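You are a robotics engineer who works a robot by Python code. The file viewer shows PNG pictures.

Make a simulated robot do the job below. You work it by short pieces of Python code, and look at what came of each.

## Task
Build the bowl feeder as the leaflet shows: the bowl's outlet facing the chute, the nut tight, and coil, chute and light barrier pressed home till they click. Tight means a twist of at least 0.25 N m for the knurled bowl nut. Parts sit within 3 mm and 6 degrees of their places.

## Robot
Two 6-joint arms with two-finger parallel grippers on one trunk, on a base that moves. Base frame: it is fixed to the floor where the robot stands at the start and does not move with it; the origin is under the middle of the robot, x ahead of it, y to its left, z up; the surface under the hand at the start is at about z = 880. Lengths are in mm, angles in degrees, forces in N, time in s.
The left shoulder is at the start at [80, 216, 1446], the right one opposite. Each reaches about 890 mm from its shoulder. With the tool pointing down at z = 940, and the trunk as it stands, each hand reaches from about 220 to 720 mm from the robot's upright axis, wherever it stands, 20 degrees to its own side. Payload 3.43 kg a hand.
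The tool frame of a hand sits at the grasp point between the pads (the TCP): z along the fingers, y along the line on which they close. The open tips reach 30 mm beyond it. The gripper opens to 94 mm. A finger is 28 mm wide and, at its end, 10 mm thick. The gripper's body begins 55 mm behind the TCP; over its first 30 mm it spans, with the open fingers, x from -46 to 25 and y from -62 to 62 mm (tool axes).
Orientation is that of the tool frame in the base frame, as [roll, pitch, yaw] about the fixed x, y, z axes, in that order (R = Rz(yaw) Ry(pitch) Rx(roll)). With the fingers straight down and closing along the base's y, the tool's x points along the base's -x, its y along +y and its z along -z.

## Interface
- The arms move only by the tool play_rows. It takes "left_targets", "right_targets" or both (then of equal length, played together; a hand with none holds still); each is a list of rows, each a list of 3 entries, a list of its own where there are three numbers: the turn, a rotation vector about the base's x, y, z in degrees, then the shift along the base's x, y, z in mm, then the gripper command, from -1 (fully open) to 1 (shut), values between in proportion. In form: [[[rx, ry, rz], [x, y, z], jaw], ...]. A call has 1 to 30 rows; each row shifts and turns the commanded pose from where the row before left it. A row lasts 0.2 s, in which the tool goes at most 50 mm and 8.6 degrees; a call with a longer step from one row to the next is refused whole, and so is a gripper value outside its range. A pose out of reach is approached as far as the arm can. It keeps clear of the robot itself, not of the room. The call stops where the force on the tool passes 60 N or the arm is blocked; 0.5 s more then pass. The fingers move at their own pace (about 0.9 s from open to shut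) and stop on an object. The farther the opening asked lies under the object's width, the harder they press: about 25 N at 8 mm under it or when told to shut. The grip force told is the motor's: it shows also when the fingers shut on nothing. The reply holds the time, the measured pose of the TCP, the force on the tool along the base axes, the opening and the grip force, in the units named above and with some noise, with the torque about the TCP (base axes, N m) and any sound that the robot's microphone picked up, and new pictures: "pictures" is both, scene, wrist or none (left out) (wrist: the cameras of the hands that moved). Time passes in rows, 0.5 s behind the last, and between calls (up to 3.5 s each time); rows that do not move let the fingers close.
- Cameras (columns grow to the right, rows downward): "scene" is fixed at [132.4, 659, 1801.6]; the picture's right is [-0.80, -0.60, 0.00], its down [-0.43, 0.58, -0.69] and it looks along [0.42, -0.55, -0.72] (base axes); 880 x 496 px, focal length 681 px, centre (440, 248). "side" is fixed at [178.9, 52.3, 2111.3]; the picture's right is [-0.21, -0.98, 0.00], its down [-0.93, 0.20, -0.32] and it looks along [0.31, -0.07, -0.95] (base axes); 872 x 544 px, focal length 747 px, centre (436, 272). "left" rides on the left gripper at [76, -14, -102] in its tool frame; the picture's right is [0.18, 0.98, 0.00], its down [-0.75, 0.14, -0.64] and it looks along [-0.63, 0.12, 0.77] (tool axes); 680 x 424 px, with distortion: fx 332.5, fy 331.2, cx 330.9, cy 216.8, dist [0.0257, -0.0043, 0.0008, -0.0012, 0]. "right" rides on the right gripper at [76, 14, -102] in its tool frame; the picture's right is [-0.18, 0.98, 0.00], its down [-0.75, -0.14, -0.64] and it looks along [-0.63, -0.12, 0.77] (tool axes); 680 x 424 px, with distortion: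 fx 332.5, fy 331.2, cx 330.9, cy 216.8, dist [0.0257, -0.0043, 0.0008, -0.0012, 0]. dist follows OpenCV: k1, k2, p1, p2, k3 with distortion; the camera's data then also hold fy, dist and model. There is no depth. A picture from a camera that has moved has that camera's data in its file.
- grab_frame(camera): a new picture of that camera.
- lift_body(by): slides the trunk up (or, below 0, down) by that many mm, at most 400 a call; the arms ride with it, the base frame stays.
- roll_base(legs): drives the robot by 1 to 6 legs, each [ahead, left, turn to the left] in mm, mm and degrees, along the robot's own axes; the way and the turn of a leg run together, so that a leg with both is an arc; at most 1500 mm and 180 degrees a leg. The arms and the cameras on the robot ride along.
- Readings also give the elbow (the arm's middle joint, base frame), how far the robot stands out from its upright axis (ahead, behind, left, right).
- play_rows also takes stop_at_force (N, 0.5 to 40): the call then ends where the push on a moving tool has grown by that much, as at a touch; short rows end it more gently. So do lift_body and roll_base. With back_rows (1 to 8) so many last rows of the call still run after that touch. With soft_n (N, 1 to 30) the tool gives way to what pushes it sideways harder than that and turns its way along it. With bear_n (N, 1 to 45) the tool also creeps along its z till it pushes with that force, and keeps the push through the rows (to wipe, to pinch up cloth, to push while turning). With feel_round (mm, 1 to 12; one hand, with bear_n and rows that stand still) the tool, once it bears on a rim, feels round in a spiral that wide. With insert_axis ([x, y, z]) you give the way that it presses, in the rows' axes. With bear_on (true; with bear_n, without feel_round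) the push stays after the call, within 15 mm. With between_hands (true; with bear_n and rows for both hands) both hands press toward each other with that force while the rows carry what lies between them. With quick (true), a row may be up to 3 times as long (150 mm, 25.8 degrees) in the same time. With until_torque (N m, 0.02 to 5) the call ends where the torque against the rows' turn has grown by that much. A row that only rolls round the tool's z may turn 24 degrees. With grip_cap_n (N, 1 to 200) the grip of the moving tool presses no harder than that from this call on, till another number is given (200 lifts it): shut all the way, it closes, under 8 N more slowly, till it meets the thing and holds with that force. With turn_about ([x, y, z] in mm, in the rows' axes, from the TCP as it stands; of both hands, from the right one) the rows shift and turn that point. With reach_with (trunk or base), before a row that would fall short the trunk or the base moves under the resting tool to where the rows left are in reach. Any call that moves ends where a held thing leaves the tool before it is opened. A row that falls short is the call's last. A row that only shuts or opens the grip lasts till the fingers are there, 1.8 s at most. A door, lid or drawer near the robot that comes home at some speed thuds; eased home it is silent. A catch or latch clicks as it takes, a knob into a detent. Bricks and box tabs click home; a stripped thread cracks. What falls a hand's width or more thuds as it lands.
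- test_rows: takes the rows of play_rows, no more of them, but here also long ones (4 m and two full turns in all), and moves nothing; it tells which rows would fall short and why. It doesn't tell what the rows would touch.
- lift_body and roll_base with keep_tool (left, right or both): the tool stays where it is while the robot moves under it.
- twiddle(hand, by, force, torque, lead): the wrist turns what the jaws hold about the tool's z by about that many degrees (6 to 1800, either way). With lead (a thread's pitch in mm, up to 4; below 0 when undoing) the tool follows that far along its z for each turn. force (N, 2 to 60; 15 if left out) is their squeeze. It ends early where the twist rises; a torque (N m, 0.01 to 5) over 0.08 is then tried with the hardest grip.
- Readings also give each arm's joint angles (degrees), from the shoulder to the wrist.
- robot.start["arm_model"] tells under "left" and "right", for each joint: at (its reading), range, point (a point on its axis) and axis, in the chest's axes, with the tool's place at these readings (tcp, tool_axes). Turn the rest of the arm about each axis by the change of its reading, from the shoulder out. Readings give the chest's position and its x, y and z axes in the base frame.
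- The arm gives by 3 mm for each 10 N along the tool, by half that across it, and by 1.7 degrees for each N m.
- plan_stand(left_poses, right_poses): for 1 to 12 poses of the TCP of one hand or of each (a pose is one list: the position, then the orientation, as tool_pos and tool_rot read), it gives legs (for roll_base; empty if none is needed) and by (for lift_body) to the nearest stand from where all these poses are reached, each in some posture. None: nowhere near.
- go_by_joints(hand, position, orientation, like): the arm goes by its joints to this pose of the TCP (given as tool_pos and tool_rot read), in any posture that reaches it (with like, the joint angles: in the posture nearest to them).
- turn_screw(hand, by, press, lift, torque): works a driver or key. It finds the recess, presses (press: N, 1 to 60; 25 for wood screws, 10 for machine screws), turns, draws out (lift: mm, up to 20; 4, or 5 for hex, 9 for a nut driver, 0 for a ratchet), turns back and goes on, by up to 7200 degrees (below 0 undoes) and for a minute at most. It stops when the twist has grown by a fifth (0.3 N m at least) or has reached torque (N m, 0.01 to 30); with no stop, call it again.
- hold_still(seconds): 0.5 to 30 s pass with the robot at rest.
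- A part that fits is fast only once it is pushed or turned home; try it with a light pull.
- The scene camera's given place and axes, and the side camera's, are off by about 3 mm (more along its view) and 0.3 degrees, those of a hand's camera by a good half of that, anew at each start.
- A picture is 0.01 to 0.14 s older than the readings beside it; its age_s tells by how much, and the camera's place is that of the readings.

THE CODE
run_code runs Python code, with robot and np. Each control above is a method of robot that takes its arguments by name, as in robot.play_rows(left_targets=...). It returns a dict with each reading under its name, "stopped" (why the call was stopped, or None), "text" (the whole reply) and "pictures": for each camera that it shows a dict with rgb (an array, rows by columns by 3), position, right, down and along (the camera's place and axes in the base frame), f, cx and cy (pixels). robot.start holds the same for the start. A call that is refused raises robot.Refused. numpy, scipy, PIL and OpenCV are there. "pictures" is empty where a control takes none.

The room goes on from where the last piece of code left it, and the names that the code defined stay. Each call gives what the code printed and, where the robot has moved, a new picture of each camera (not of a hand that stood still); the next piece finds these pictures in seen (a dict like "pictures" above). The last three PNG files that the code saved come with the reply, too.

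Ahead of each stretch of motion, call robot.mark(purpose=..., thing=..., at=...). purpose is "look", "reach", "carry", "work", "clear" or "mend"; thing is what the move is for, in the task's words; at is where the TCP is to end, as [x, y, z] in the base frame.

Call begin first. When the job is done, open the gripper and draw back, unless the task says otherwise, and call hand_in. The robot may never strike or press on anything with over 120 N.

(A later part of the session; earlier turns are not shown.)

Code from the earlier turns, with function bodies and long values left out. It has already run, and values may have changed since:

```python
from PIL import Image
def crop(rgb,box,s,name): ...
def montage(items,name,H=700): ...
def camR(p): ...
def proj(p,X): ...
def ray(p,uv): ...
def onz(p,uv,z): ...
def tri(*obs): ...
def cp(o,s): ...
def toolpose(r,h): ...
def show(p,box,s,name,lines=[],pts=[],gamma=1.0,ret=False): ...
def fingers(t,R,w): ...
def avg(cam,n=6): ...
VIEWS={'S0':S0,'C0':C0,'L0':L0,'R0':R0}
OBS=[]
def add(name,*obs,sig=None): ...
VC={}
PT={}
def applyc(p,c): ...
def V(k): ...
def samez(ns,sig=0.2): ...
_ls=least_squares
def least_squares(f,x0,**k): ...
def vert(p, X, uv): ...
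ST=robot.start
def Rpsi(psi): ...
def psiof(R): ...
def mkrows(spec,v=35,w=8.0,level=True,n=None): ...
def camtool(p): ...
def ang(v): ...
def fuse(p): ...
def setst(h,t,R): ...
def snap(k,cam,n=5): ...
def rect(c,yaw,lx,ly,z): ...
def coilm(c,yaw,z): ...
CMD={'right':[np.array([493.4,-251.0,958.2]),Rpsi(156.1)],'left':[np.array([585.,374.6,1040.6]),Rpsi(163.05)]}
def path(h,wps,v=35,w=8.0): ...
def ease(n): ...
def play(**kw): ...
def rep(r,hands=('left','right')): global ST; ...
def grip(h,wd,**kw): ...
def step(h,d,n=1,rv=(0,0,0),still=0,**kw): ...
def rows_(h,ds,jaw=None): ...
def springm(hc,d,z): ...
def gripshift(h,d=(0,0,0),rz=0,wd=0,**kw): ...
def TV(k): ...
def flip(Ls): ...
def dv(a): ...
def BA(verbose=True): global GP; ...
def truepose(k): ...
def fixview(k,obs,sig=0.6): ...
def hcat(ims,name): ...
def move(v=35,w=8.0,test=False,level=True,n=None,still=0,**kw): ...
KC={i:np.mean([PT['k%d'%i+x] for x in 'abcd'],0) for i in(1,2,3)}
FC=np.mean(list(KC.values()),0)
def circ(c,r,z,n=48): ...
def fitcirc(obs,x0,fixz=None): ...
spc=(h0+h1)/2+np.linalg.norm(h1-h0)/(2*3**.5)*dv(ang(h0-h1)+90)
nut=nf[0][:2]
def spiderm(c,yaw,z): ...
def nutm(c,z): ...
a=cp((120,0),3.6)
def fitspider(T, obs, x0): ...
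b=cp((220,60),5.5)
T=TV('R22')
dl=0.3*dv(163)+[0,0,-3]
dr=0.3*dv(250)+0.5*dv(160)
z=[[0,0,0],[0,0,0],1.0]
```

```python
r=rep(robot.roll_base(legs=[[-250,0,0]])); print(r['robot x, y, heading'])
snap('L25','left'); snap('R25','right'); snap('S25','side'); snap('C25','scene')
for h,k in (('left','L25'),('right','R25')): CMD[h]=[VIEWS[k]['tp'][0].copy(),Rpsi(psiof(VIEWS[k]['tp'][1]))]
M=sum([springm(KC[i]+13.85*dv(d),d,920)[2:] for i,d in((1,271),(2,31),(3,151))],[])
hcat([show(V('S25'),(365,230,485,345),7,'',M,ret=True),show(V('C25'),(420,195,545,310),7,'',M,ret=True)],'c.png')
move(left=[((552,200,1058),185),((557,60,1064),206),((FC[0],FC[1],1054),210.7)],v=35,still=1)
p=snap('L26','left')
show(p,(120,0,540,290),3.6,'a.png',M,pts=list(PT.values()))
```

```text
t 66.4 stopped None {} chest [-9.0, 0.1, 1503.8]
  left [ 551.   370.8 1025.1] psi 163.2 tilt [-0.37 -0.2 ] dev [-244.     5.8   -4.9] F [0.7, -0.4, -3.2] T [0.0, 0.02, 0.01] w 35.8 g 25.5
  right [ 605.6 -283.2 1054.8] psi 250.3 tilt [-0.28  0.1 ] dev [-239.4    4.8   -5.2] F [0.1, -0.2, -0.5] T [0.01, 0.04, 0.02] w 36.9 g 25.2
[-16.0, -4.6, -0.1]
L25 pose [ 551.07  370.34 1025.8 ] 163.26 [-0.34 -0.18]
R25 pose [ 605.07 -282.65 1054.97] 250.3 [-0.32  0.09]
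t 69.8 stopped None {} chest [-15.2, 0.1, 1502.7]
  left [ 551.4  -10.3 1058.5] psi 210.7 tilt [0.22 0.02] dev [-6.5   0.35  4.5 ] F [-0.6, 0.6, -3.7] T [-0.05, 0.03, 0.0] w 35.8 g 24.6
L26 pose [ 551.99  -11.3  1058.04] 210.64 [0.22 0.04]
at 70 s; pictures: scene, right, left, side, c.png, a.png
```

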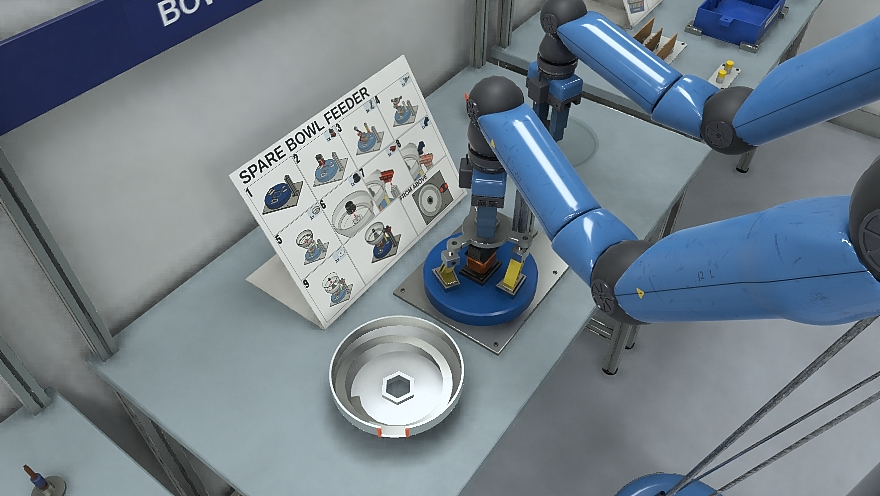

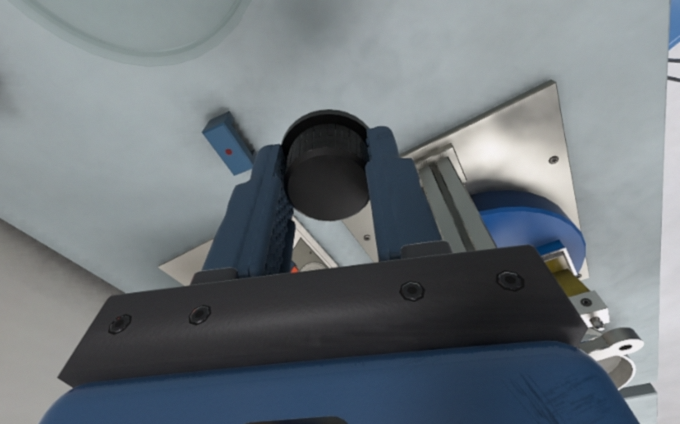

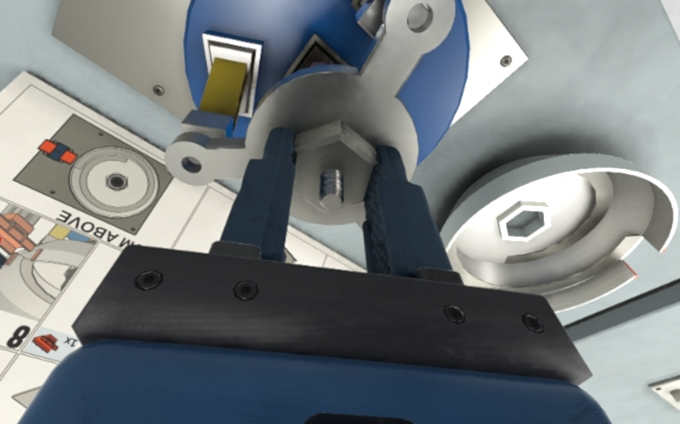

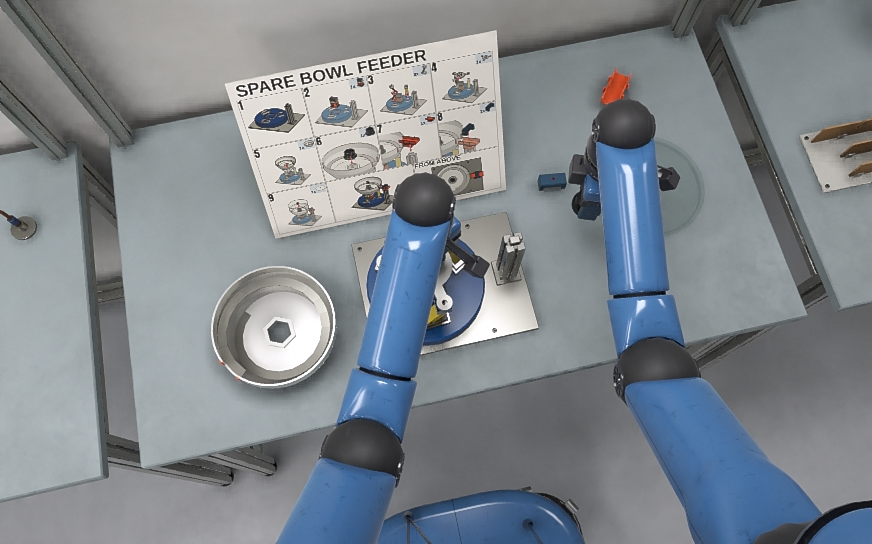

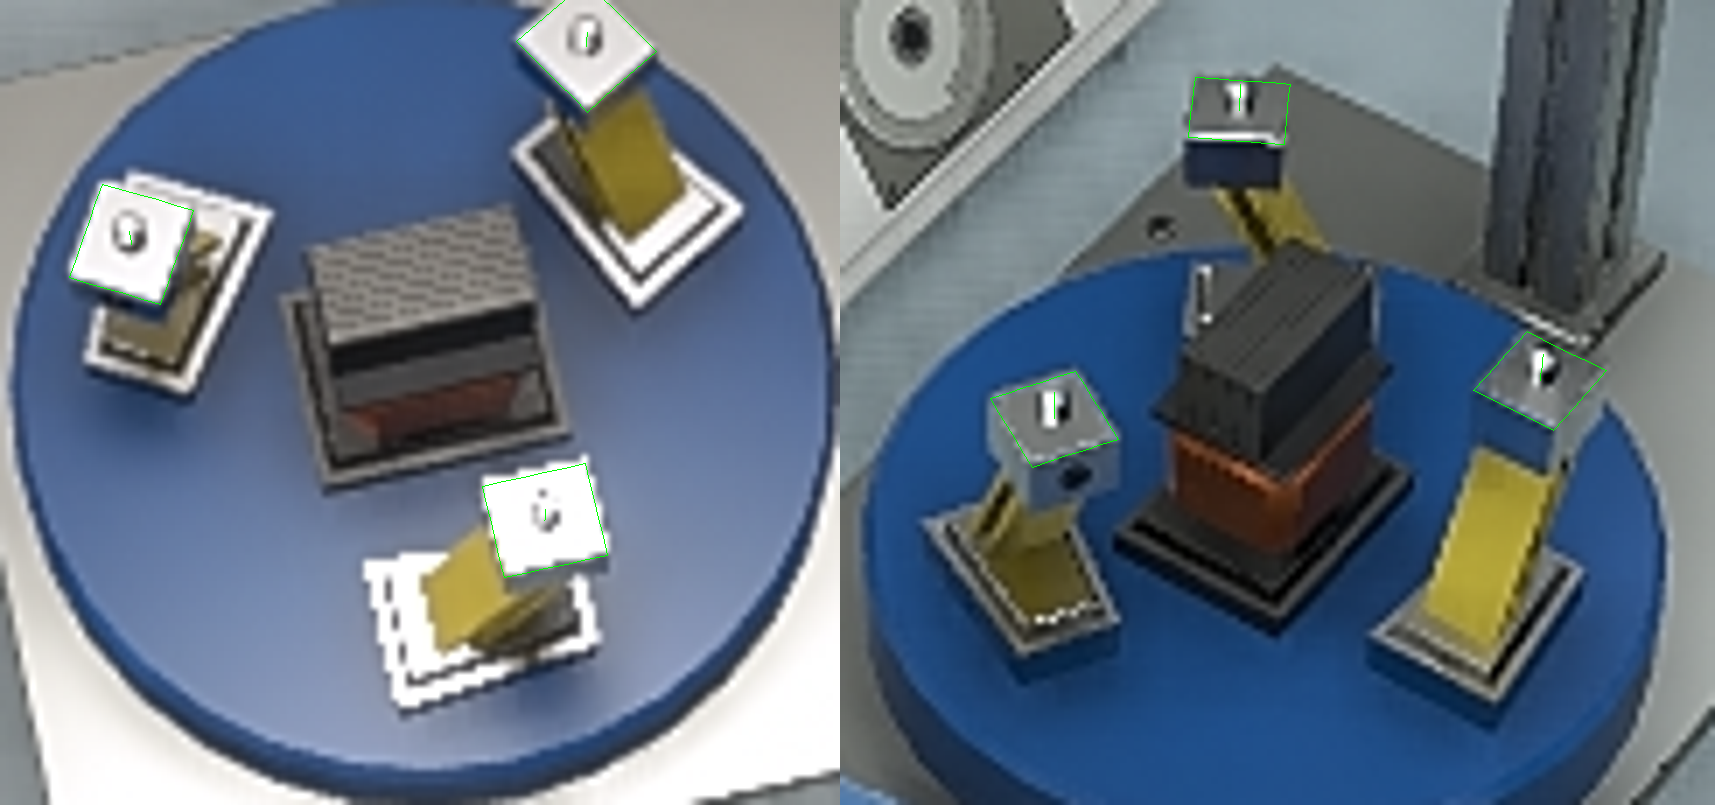

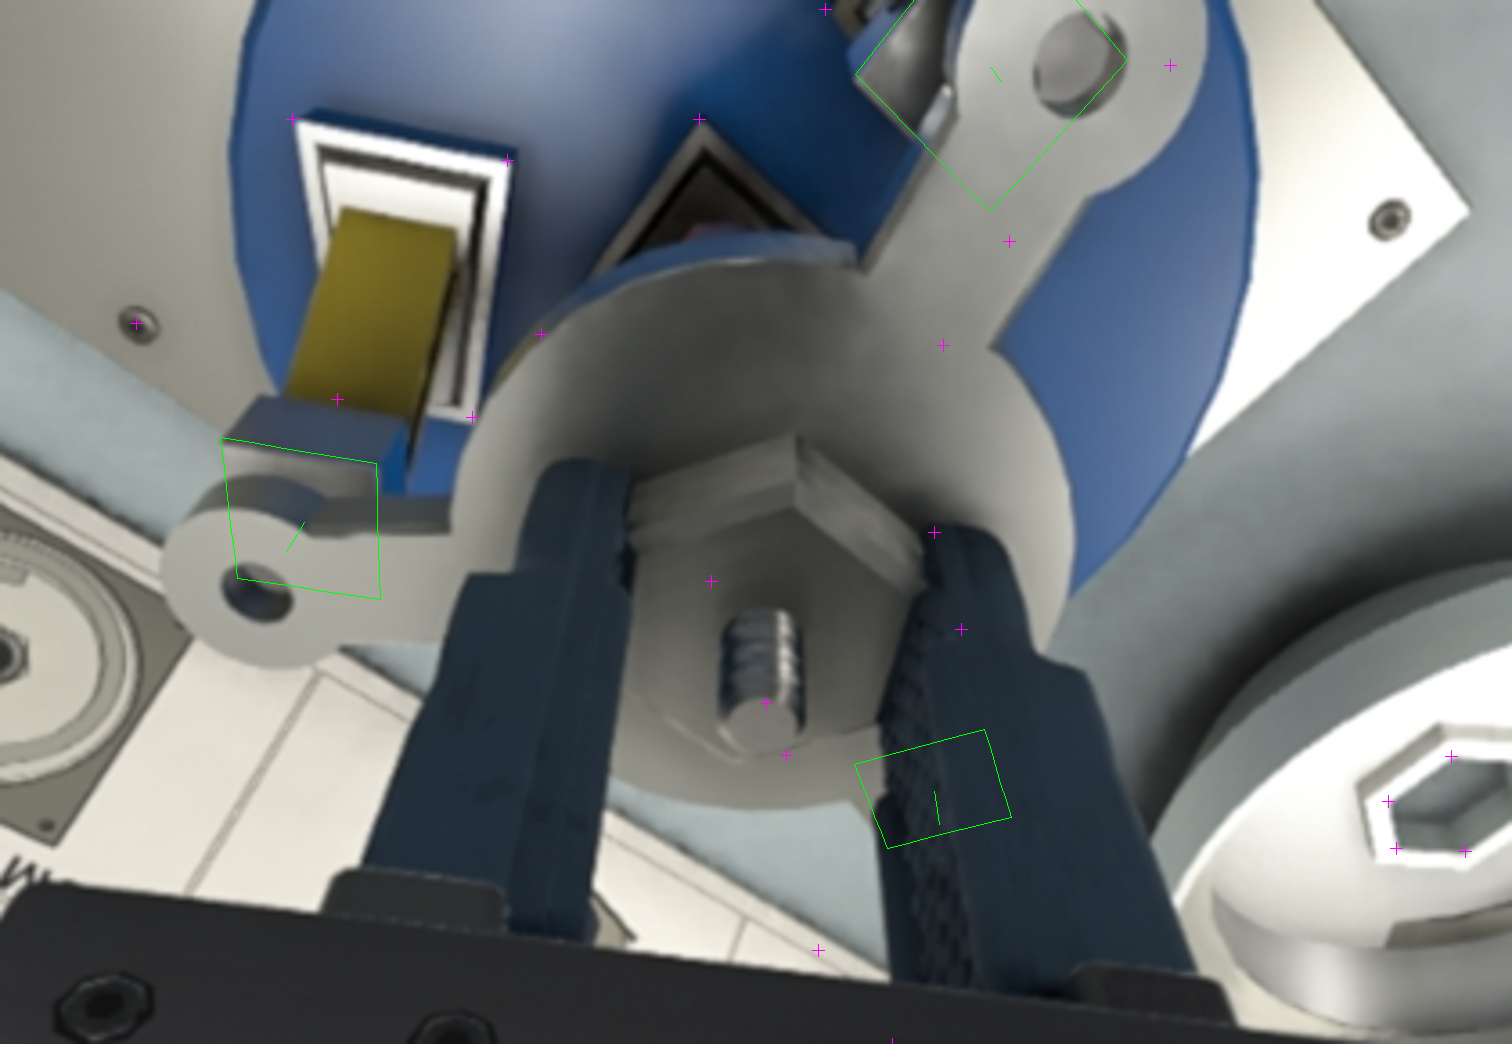

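```python
a=cp((120,0),3.6)
for n_,u in dict(k2a=(295,122),k2b=(513,161),k2c=(478,424),cs0=(702,124),scr=(139,326)).items(): add(n_,('L26',a(*u)))
l2=cp((0,0),5)
for n_,u in dict(bh1=(446,22),bh0=(557,205),bh5=(723,256),bh4=(800,140),scr2=(149,919)).items(): add(n_,('L2',l2(*u)))
BA(); t,R=truepose('L26'); print(t,psiof(R),np.degrees(R[:2,2]),VC['L26'])
KC={i:np.mean([PT['k%d'%i+x] for x in 'abcd'],0) for i in(1,2,3)}; FC=np.mean(list(KC.values()),0); print(FC,[ang(k-FC) for k in KC.values()])
p=V('L26'); T=TV('L26'); sx=fitspider(T,[(0,a(1080,64)),(2,a(257,593))],(0,0,33,17.5))[0]; print(sx)
H=[t+R@(sx[:3]+65.6*dv(sx[3]+120*i)) for i in range(3)]; PIN=[KC[i]+13.85*dv(d) for i,d in((1,271),(3,151),(2,31))]
for h,q in zip(H,PIN): print(h,q-h)
print('head2',onz(p,a(221,443),997.3),onz(p,a(382,468),997.3),rect(PIN[2],31,23.5,21.7,997))
print('head1',onz(p,a(855,77),997.3),rect(PIN[0],271,23.5,21.7,997))
im=Image.fromarray(VIEWS['L26']['rgb']).crop((0,100,190,380)).rotate(180).resize((950,1400),Image.BICUBIC); im.save('b.png')
show(p,(440,140,680,320),5,'c.png',pts=list(PT.values()),gamma=1.4)
```

```text
{'side': array([-2.19, -0.48,  5.25, -0.01,  0.16,  0.03]), 'scene': array([ 1.1 ,  0.95, 13.33, -0.11, -0.26,  0.22]), 'left': array([-1.11, -1.1 , -2.27,  0.17,  0.14,  0.  ]), 'right': array([ 2.21, -1.1 , -1.13,  0.04, -0.23, -0.08])} cost 3898.0346097191195
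  res bh0 S0 [3.09 1.95]
  res bh0 C0 [ 4.48 -0.93]
  res bh0 L0 [ 0.02 -4.89]
  res bh1 S0 [1.53 5.14]
  res bh1 C0 [4.79 1.6 ]
  res bh1 L0 [ 5.33 -8.99]
  res bh4 S0 [-4.15 -3.9 ]
  res bh4 C0 [-6.9   0.59]
  res bh4 L0 [-1.62 11.08]
  res bh5 S0 [ 0.49 -2.45]
  res bh5 C0 [-1.09 -1.7 ]
  res bh5 L0 [-3.44  4.19]
  res bh0 L1 [-1.07 -4.53]
  res bh1 L1 [ 3.42 -8.84]
  res bh4 L1 [-0.46 10.11]
  res bh5 L1 [-2.47  3.87]
  res k1c C2 [-0.41  0.8 ]
  res bh1 L2 [ 0.6  25.75]
  res bh0 L2 [10.56  7.05]
  res bh5 L2 [  4.16 -14.13]
  res bh4 L2 [-13.06 -19.05]
[ 552.38  -12.33 1057.91] 210.6049216954107 [ 0.23 -0.01] [-0.9  -0.31 -0.14  0.03 -0.06  0.  ]
[558.05 -11.23 930.14] [np.float64(-178.88557446367943), np.float64(-59.20501463417235), np.float64(60.87977000074603)]
[ 0.43  0.26 32.53 17.58]
[ 488.1   -27.12 1025.12] [  6.31   0.8  -94.88]
[ 571.16   50.41 1025.44] [  6.     1.12 -95.41]
[ 596.77  -60.29 1025.57] [  5.82   1.38 -95.43]
head2 [598.81 -74.46 997.3 ] [586.97 -55.35 997.3 ] [array([607.07, -43.55, 997.  ]), array([618.25, -62.15, 997.  ]), array([598.11, -74.26, 997.  ]), array([586.93, -55.66, 997.  ]), array([607.07, -43.55, 997.  ])]
head1 [505.67 -38.39 997.3 ] [array([505.46, -37.88, 997.  ]), array([483.76, -38.26, 997.  ]), array([483.35, -14.76, 997.  ]), array([505.05, -14.38, 997.  ]), array([505.46, -37.88, 997.  ])]
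at 70 s; pictures: b.png, c.png
```

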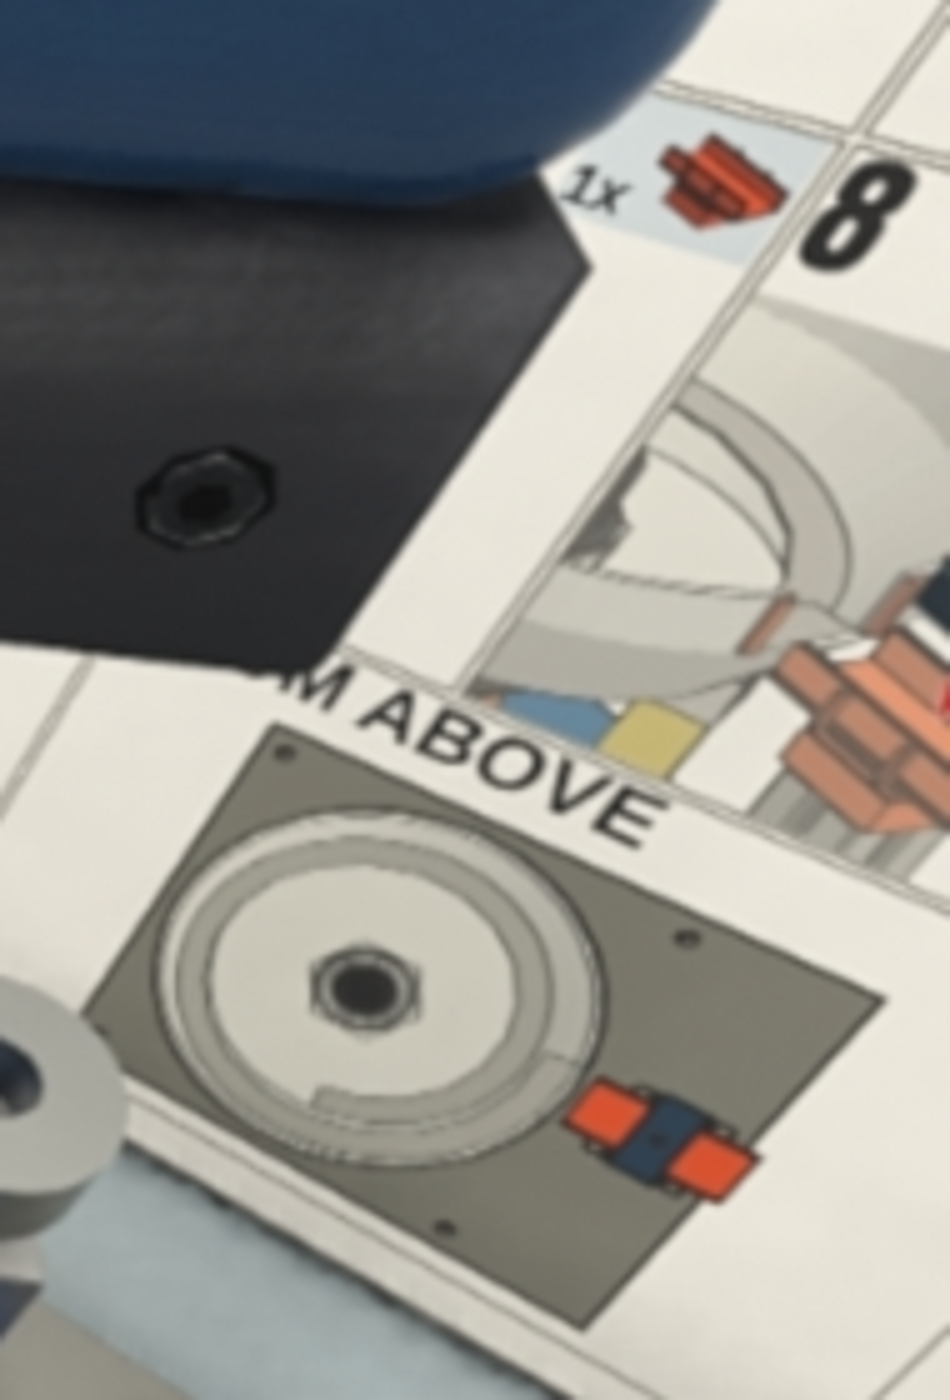

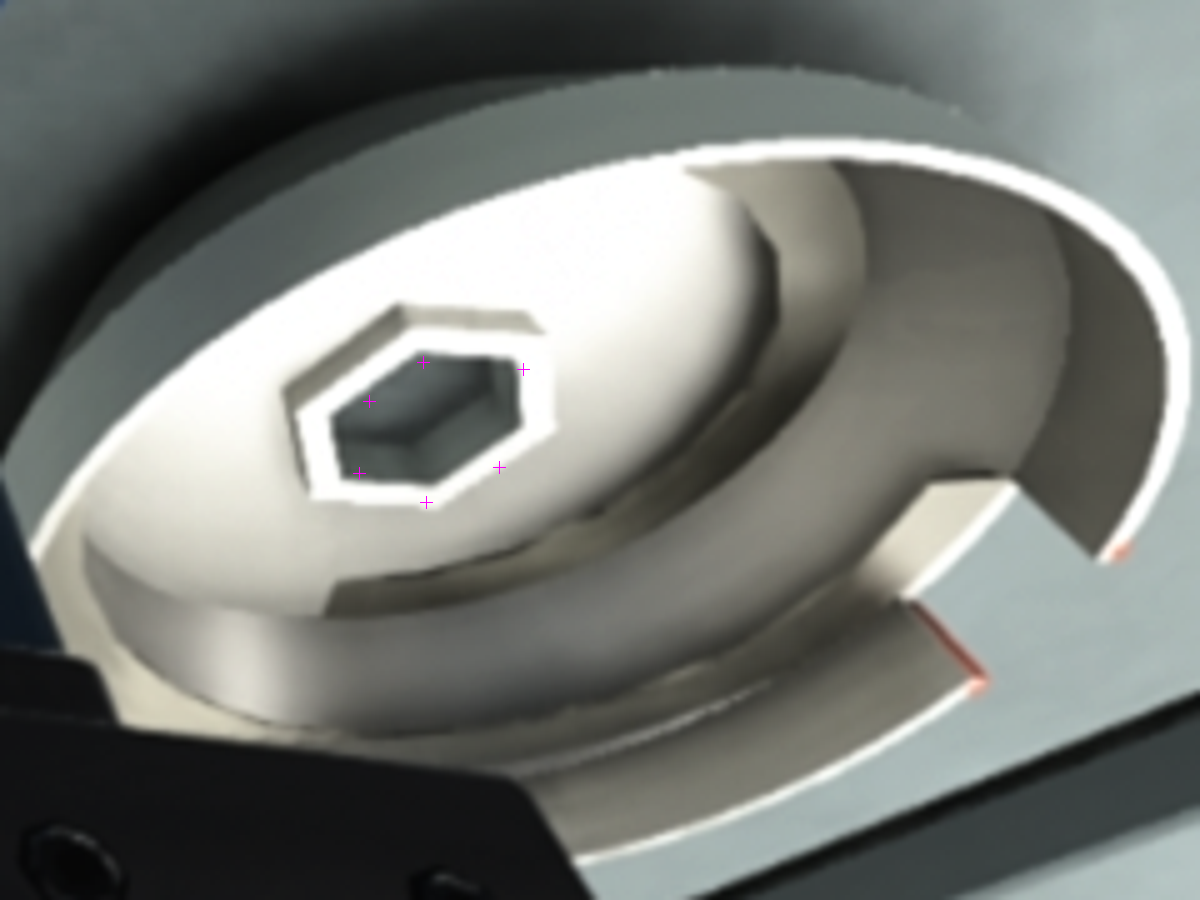

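```python
OBS[:]=[o for o in OBS if not(o[1]=='L2' and o[0].startswith('bh'))]
for n_,u in dict(bh2=(446,22),bh1=(557,205),bh0=(723,256),bh5=(800,140)).items(): add(n_,('L2',l2(*u)))
c=cp((440,140),5)
for n_,u in dict(bh3=(420,349),bh2=(329,418),bh1=(340,482),bh0=(430,487),bh5=(522,427),bh4=(517,357)).items(): add(n_,('L26',c(*u)))
BA(); t,R=truepose('L26'); print(t,psiof(R),np.degrees(R[:2,2]),VC['L26'])
KC={i:np.mean([PT['k%d'%i+x] for x in 'abcd'],0) for i in(1,2,3)}; FC=np.mean(list(KC.values()),0); print(FC,[ang(k-FC) for k in KC.values()])
p=V('L26'); T=TV('L26'); sx=fitspider(T,[(0,a(1080,64)),(2,a(257,593))],(0,0,33,17.5))[0]; print(sx)
H=[t+R@(sx[:3]+65.6*dv(sx[3]+120*i)) for i in range(3)]; PIN=[KC[i]+13.85*dv(d) for i,d in((1,271),(3,151),(2,31))]
for h,q in zip(H,PIN): print(h,q-h)
print('head2',onz(p,a(221,443),997.5),onz(p,a(382,468),997.5),rect(PIN[2],31,23.5,21.7,997)[2:4])
print('head1',onz(p,a(855,77),997.5),rect(PIN[0],271,23.5,21.7,997)[0])
bc=np.mean([PT['bh%d'%i] for i in range(6)],0); print(bc,[round(ang(PT['bh%d'%i]-bc)%60,1) for i in range(6)])
```

```text
{'side': array([ 0.78, -0.36, -1.33, -0.01, -0.03, -0.1 ]), 'scene': array([-0.55,  1.94,  1.94, -0.16, -0.29, -0.04]), 'left': array([-1.1 , -1.31, -2.37,  0.06,  0.13,  0.09]), 'right': array([ 2.11, -1.21, -1.28,  0.02, -0.16, -0.14])} cost 2524.504994823252
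  res bh0 S0 [-0.53  0.89]
  res bh0 C0 [0.39 0.82]
  res bh0 L0 [ 3.66 -1.05]
  res bh1 S0 [-0.81  0.45]
  res bh1 L0 [1.63 1.98]
  res bh2 S0 [-0.08 -1.49]
  res bh2 C0 [-0.86 -0.73]
  res bh2 L0 [-1.51  2.64]
  res bh3 S0 [ 0.62 -1.17]
  res bh3 L0 [-3.9   2.11]
  res bh4 S0 [0.78 0.5 ]
  res bh4 C0 [ 0.95 -0.07]
  res bh4 L0 [-1.1  -2.12]
  res bh5 C0 [0.81 0.81]
  res bh5 L0 [ 2.19 -2.18]
  res bh0 L1 [ 2.49 -0.75]
  res bh1 L1 [1.01 1.22]
  res bh2 L1 [-1.26  2.2 ]
  res bh3 L1 [-2.5   2.03]
  res bh4 L1 [-1.07 -1.92]
  res bh5 L1 [ 2.06 -1.8 ]
  res bh2 L2 [1.21 3.93]
  res bh0 L2 [-0.4  -1.97]
  res bh5 L2 [-1.56 -3.71]
  res bh3 L26 [16.23  1.6 ]
  res bh2 L26 [ 15.25 -12.55]
  res bh1 L26 [ -2.16 -12.49]
  res bh0 L26 [-15.85  -1.58]
  res bh5 L26 [-15.54  10.38]
  res bh4 L26 [ 0.94 12.11]
[ 552.03  -11.94 1058.89] 210.51828013634403 [0.06 0.05] [-0.53  0.51 -0.89  0.11  0.01  0.17]
[557.72 -10.41 930.02] [np.float64(-178.8988417139791), np.float64(-59.065972944073934), np.float64(61.00922235982455)]
[ 0.41  0.27 32.5  17.65]
[ 487.62  -26.49 1026.31] [  6.42   1.01 -96.32]
[ 570.9    50.8  1026.47] [  5.78   1.57 -96.42]
[ 596.2   -59.97 1026.4 ] [  6.26   1.86 -96.39]
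head2 [598.51 -74.1  997.5 ] [586.73 -54.88 997.5 ] [array([597.97, -73.46, 997.  ]), array([586.8 , -54.86, 997.  ])]
head1 [505.17 -37.57 997.5 ] [505.09 -37.05 997.  ]
[532.29 245.73 894.36] [np.float64(10.4), np.float64(10.1), np.float64(12.0), np.float64(10.3), np.float64(11.4), np.float64(12.6)]
at 70 s; pictures: none, as the robot has not moved
```

```python
OBS[:]=[o for o in OBS if not(o[1]=='L26' and o[0].startswith('bh'))]
BA(False)
def auto(k,uvs,pref=''):
    ns=[n for n in PT if n.startswith(pref)]; U=proj(V(k),[PT[n] for n in ns])
    for u in uvs:
        e=np.linalg.norm(U-u,axis=1); print(ns[e.argmin()],round(e.min(),1),end='; '); add(ns[e.argmin()],(k,u))
auto('L26',[c(*u) for u in [(420,349),(329,418),(340,482),(430,487),(522,427),(517,357)]],'bh')
BA(); t,R=truepose('L26'); print(t,psiof(R),np.degrees(R[:2,2]),VC['L26'])
KC={i:np.mean([PT['k%d'%i+x] for x in 'abcd'],0) for i in(1,2,3)}; FC=np.mean(list(KC.values()),0); print(FC,[ang(k-FC) for k in KC.values()])
p=V('L26'); T=TV('L26'); sx=fitspider(T,[(0,a(1080,64)),(2,a(257,593))],(0,0,33,17.5))[0]; print(sx)
H=[t+R@(sx[:3]+65.6*dv(sx[3]+120*i)) for i in range(3)]; PIN=[KC[i]+13.85*dv(d) for i,d in((1,271),(3,151),(2,31))]
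for h,q in zip(H,PIN): print(h,q-h)
print('head2',onz(p,a(221,443),997.5),onz(p,a(382,468),997.5),rect(PIN[2],31,23.5,21.7,997)[2:4])
print('head1',onz(p,a(855,77),997.5),rect(PIN[0],271,23.5,21.7,997)[0])
bc=np.mean([PT['bh%d'%i] for i in range(6)],0); print(bc,[round(ang(PT['bh%d'%i]-bc)%60,1) for i in range(6)])
```

```text
bh2 0.7; bh1 0.5; bh0 0.5; bh5 1.4; bh4 0.3; bh3 0.3; {'side': array([ 0.65, -0.04, -0.77,  0.  , -0.01, -0.09]), 'scene': array([-0.58,  1.9 ,  2.03, -0.15, -0.29, -0.04]), 'left': array([-0.85, -1.49, -2.32, -0.02,  0.02,  0.03]), 'right': array([ 1.97, -1.33, -1.23, -0.02, -0.13, -0.14])} cost 76.86869969054906
[ 551.91  -11.81 1057.92] 210.66054706668365 [0.21 0.02] [-0.33 -0.32 -0.16  0.03  0.   -0.02]
[557.7  -10.53 930.3 ] [np.float64(-178.90728992148416), np.float64(-59.02856527645118), np.float64(61.02685806790767)]
[ 0.32  0.21 32.44 17.63]
[ 487.74  -26.57 1025.24] [  6.33   0.98 -95.  ]
[ 570.8    50.96 1025.57] [  5.8    1.22 -95.24]
[ 596.41  -59.74 1025.63] [  6.04   1.57 -95.3 ]
head2 [598.41 -73.86 997.5 ] [586.59 -54.76 997.5 ] [array([597.97, -73.52, 997.  ]), array([586.79, -54.92, 997.  ])]
head1 [505.34 -37.78 997.5 ] [505.12 -37.15 997.  ]
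[532.53 245.36 893.81] [np.float64(6.7), np.float64(7.3), np.float64(6.2), np.float64(7.0), np.float64(6.8), np.float64(6.9)]
at 70 s; pictures: none, as the robot has not moved
```

```python
CMD['left']=[t.copy(),Rpsi(210.66)]
move(left=[((t[0]+6.1,t[1]+1.1,1049.5),210.85)],n=4,still=1)
p=snap('L27','left')
show(p,(120,0,540,290),3.6,'a.png',M,pts=list(PT.values()))
```

```text
t 70.8 stopped None {} chest [-15.3, 0.1, 1502.7]
  left [ 558.2   -9.5 1048.7] psi 211.2 tilt [ 0.14 -0.03] dev [ 0.19  1.21 -0.8 ] F [0.6, 0.4, -1.5] T [0.0, 0.0, 0.01] w 35.8 g 25.4
L27 pose [ 557.8   -10.22 1048.46] 211.21 [ 0.15 -0.04]
at 71 s; pictures: scene, left, side, a.png
```

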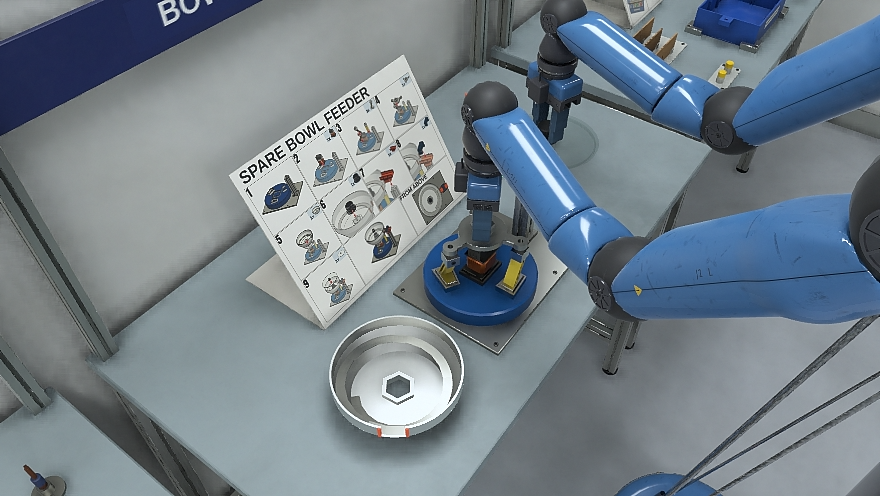

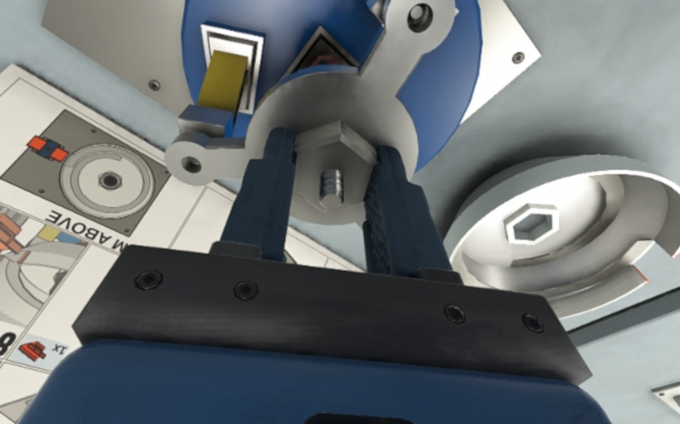

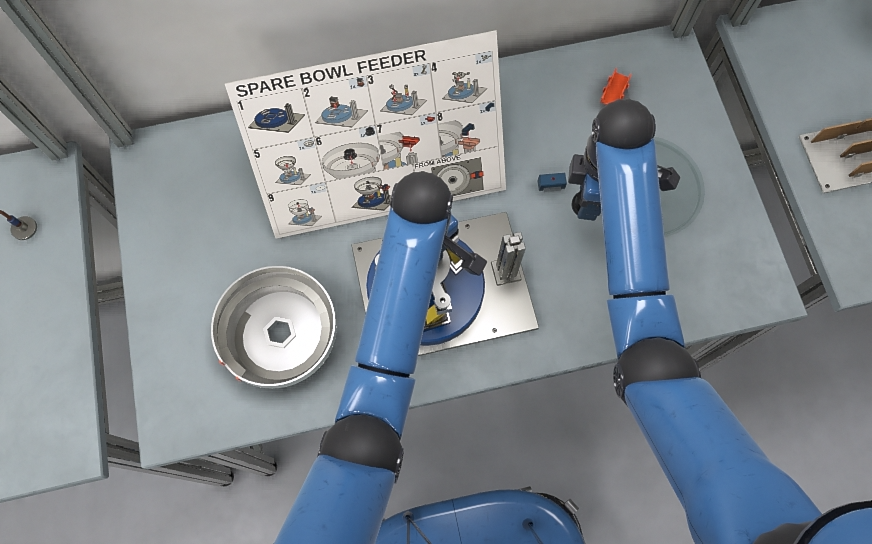

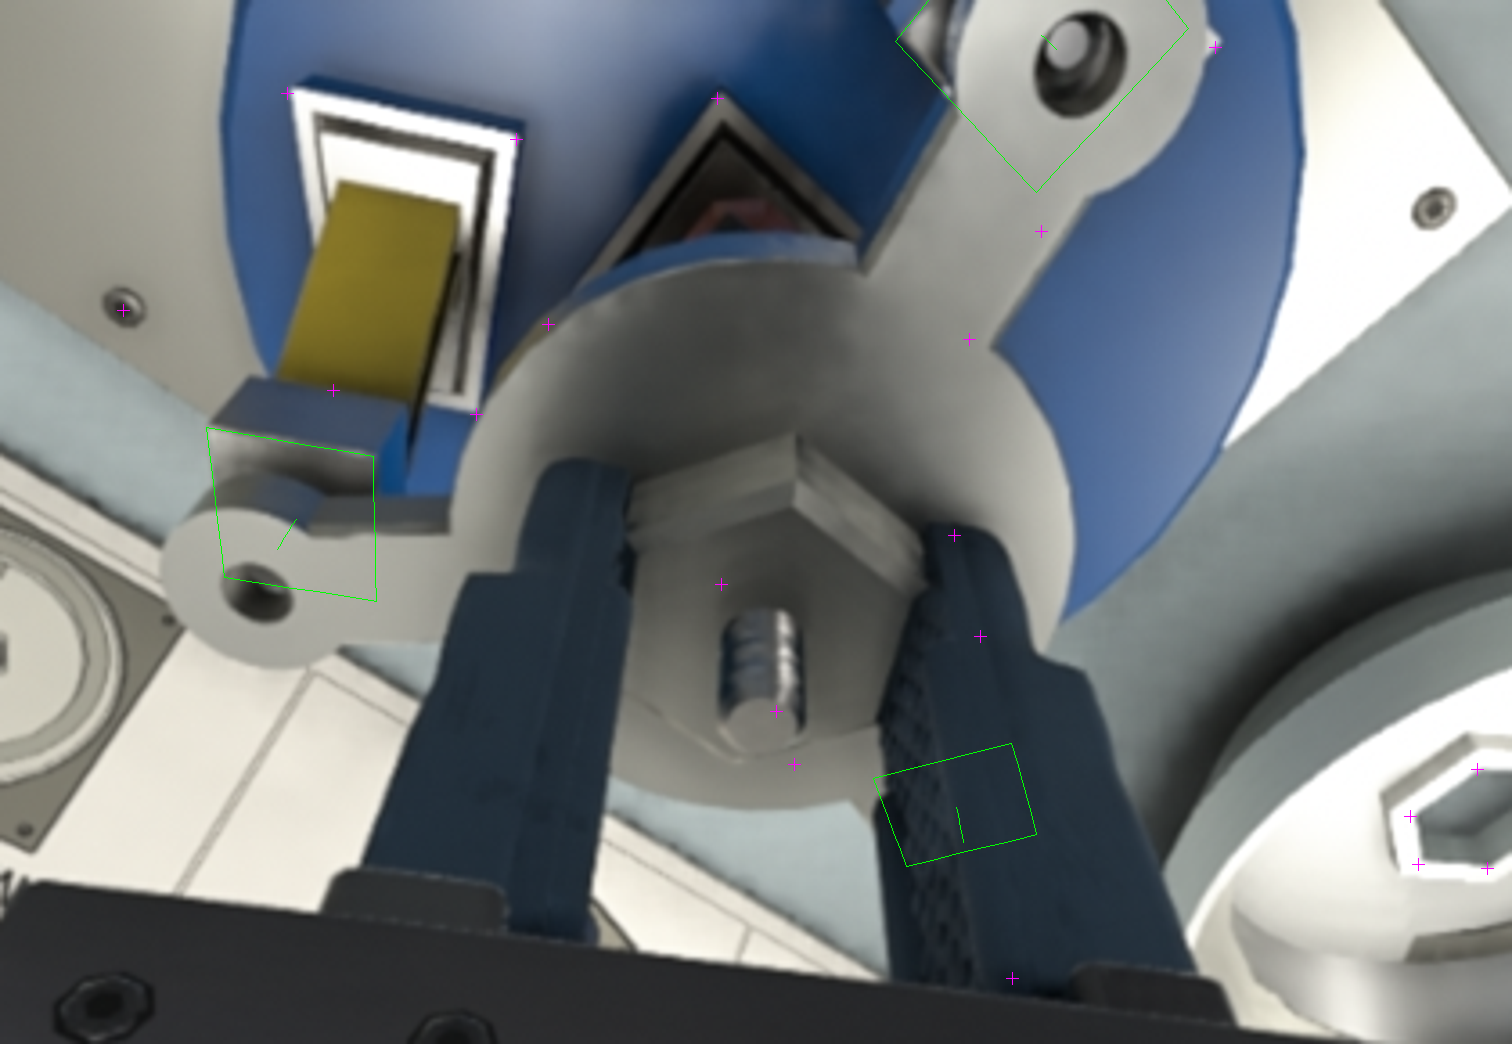

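```python
t,R=fixview('L27',[(n_,a(*u)) for n_,u in dict(k2a=(290,89),k2b=(521,134),k2c=(480,412),cs0=(721,96),scr=(124,307),k1c=(1223,41)).items()])
p=V('L27'); H=[t+R@(sx[:3]+65.6*dv(sx[3]+120*i)) for i in range(3)]
E=np.array([q-h for h,q in zip(H,PIN)])[:,:2]; print(E, onz(p,a(1067,43),1008)-H[0])
if np.abs(E).max()<1.2:
    e=E.mean(0)*0.5
    r=rep(play(**rows_('left',[(e[0],e[1],-1.5,-0.15)]+[(0,0,-2.5)]*7),stop_at_force=10),['left'])
    p=snap('L28','left'); show(p,(120,0,540,290),3.6,'a.png',spiderm(FC,193.2,997.5),pts=list(PT.values()))
```

```text
L27 true [ 558.78  -10.27 1048.08] 211.21 [ 0.17 -0.03] cost 1.9
[[-0.66  0.08]
 [-0.45 -0.47]
 [-1.26 -0.37]] [-0.51 -0.37 -7.46]
at 71 s; pictures: none, as the robot has not moved
```

```python
r=rep(play(**rows_('left',[(-0.5,-0.1,-1,-0.25)]+[(0,0,-2.5)]*7),stop_at_force=10),['left'])
p=snap('L28','left'); show(p,(120,0,540,290),3.6,'a.png',spiderm(FC,193.2,997.5),pts=list(PT.values()))
```

```text
t 72.7 stopped stopped in row 7 (left hand): the force on the tool changed by as much as was asked; the commanded pose now lies on the row's line, as far along as the tool got {'stopped in row 7 (left hand)': "the force on the tool changed by as much as was asked; the commanded pose now lies on the row's line, as far along as the tool got"} chest [-15.3, 1.8, 1503.7]
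  left [ 559.2  -10.  1041. ] psi 210.8 tilt [ 0. -0.] dev [0. 0. 0.] F [-1.8, -0.4, 0.0] T [0.01, 0.01, 0.03] w 35.8 g 25.1
L28 pose [ 559.43  -10.11 1040.69] 210.82 [ 0.03 -0.04]
at 73 s; pictures: scene, left, side, a.png
```

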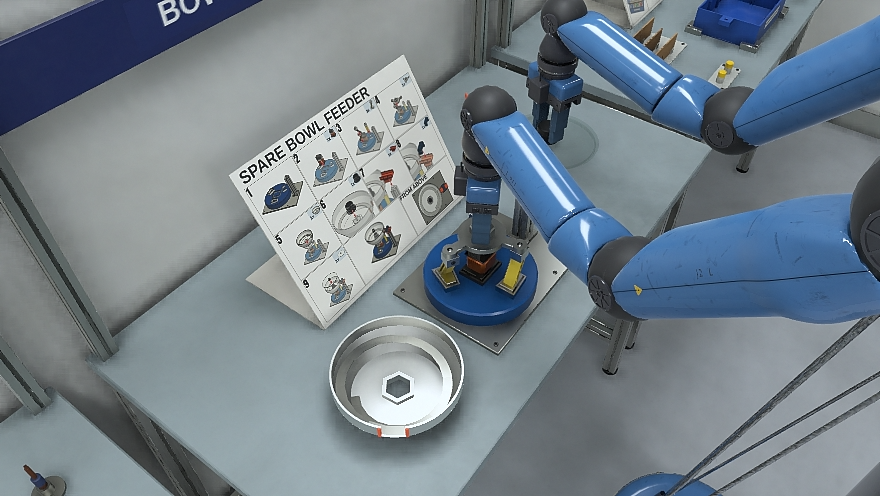

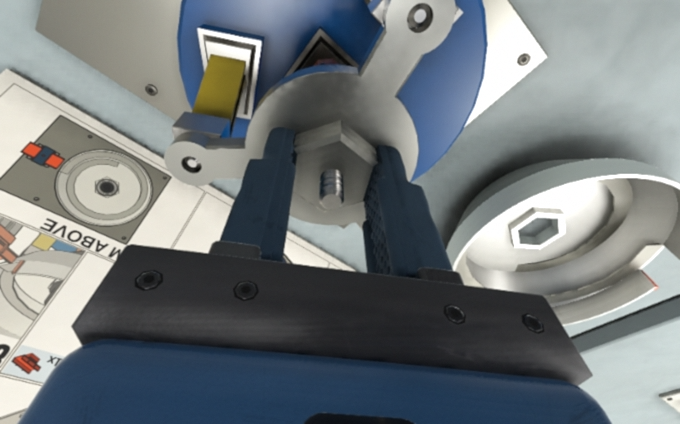

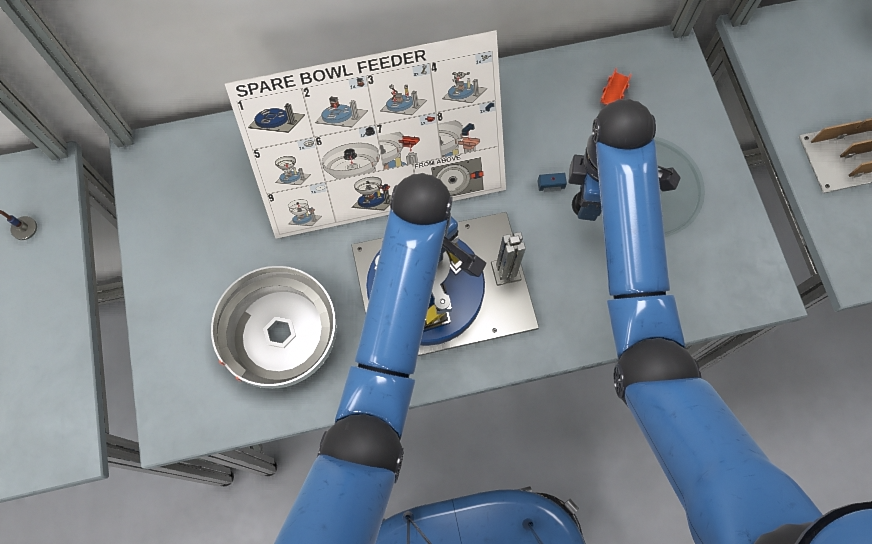

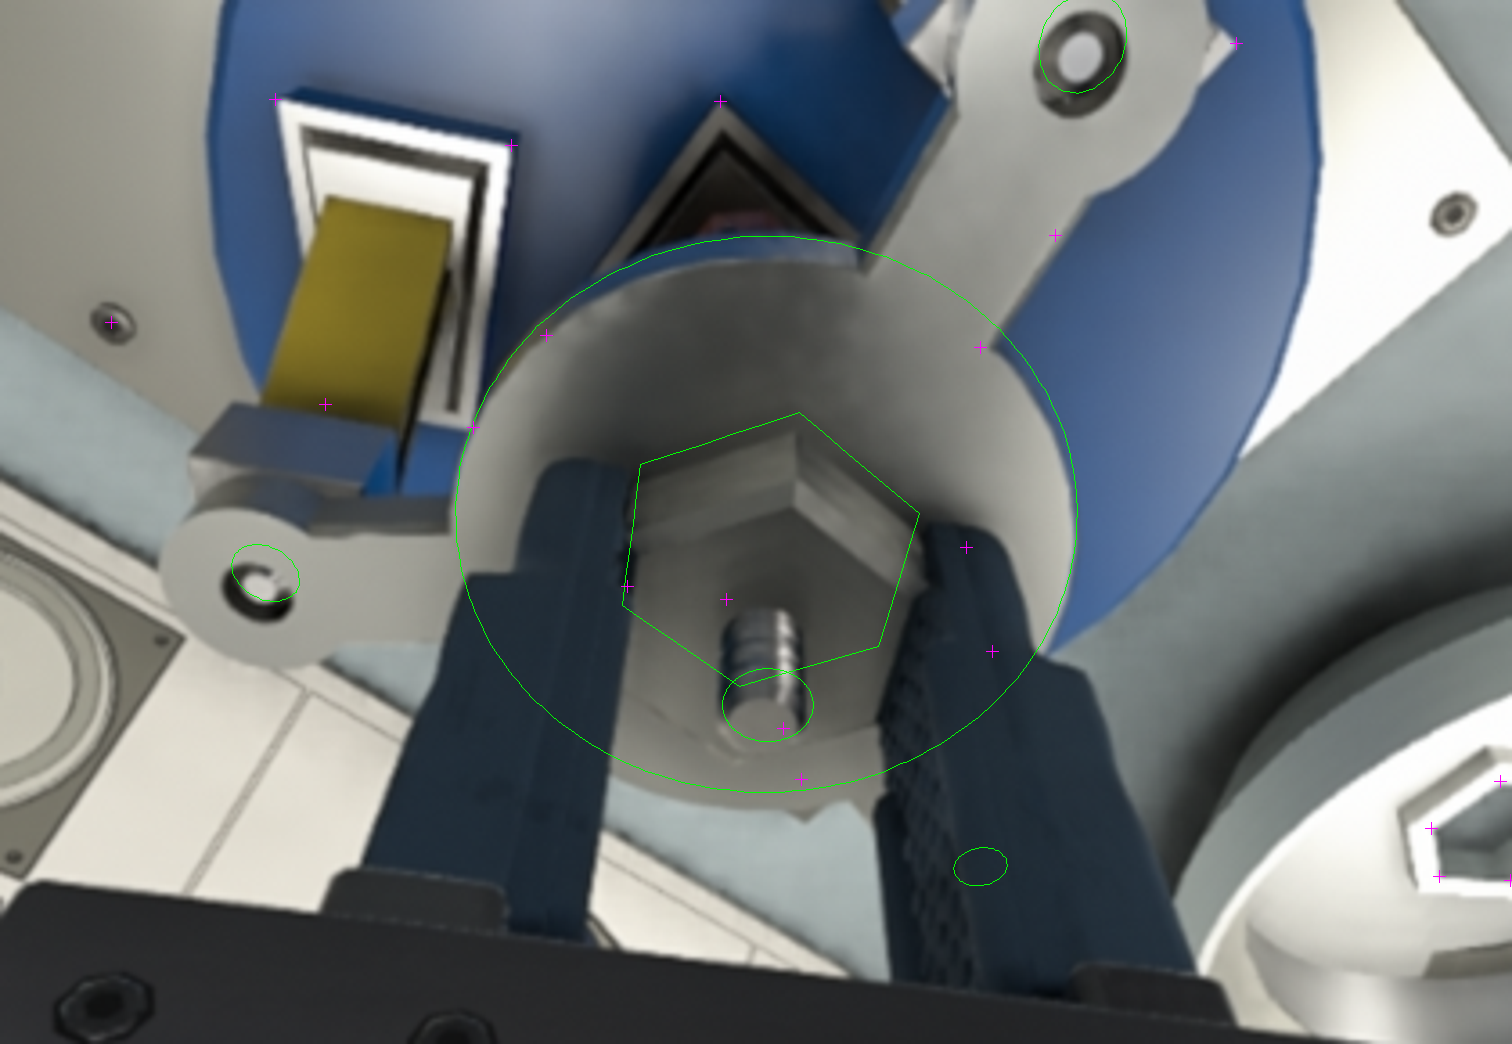

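```python
q=snap('C28','scene',10); q2=snap('R28','right')
hcat([show(q,(430,215,540,300),10,'',ret=True),show(q2,(550,255,660,375),7,'',ret=True)],'a.png')
t,R=fixview('L28',[(n_,a(*u)) for n_,u in dict(k2a=(275,99),k2b=(516,145),cs0=(721,104),scr=(113,323),k1c=(1238,45)).items()])
p=V('L28')
hcat([show(p,(155,100,255,195),8,'',M,ret=True),show(p,(360,0,470,70),8,'',M,ret=True)],'b.png')
```

```text
R28 pose [ 600.36 -282.96 1057.66] 250.33 [-0.04  0.13]
L28 true [ 559.51  -10.31 1040.55] 210.84 [ 0.03 -0.05] cost 2.1
at 73 s; pictures: a.png, b.png
```

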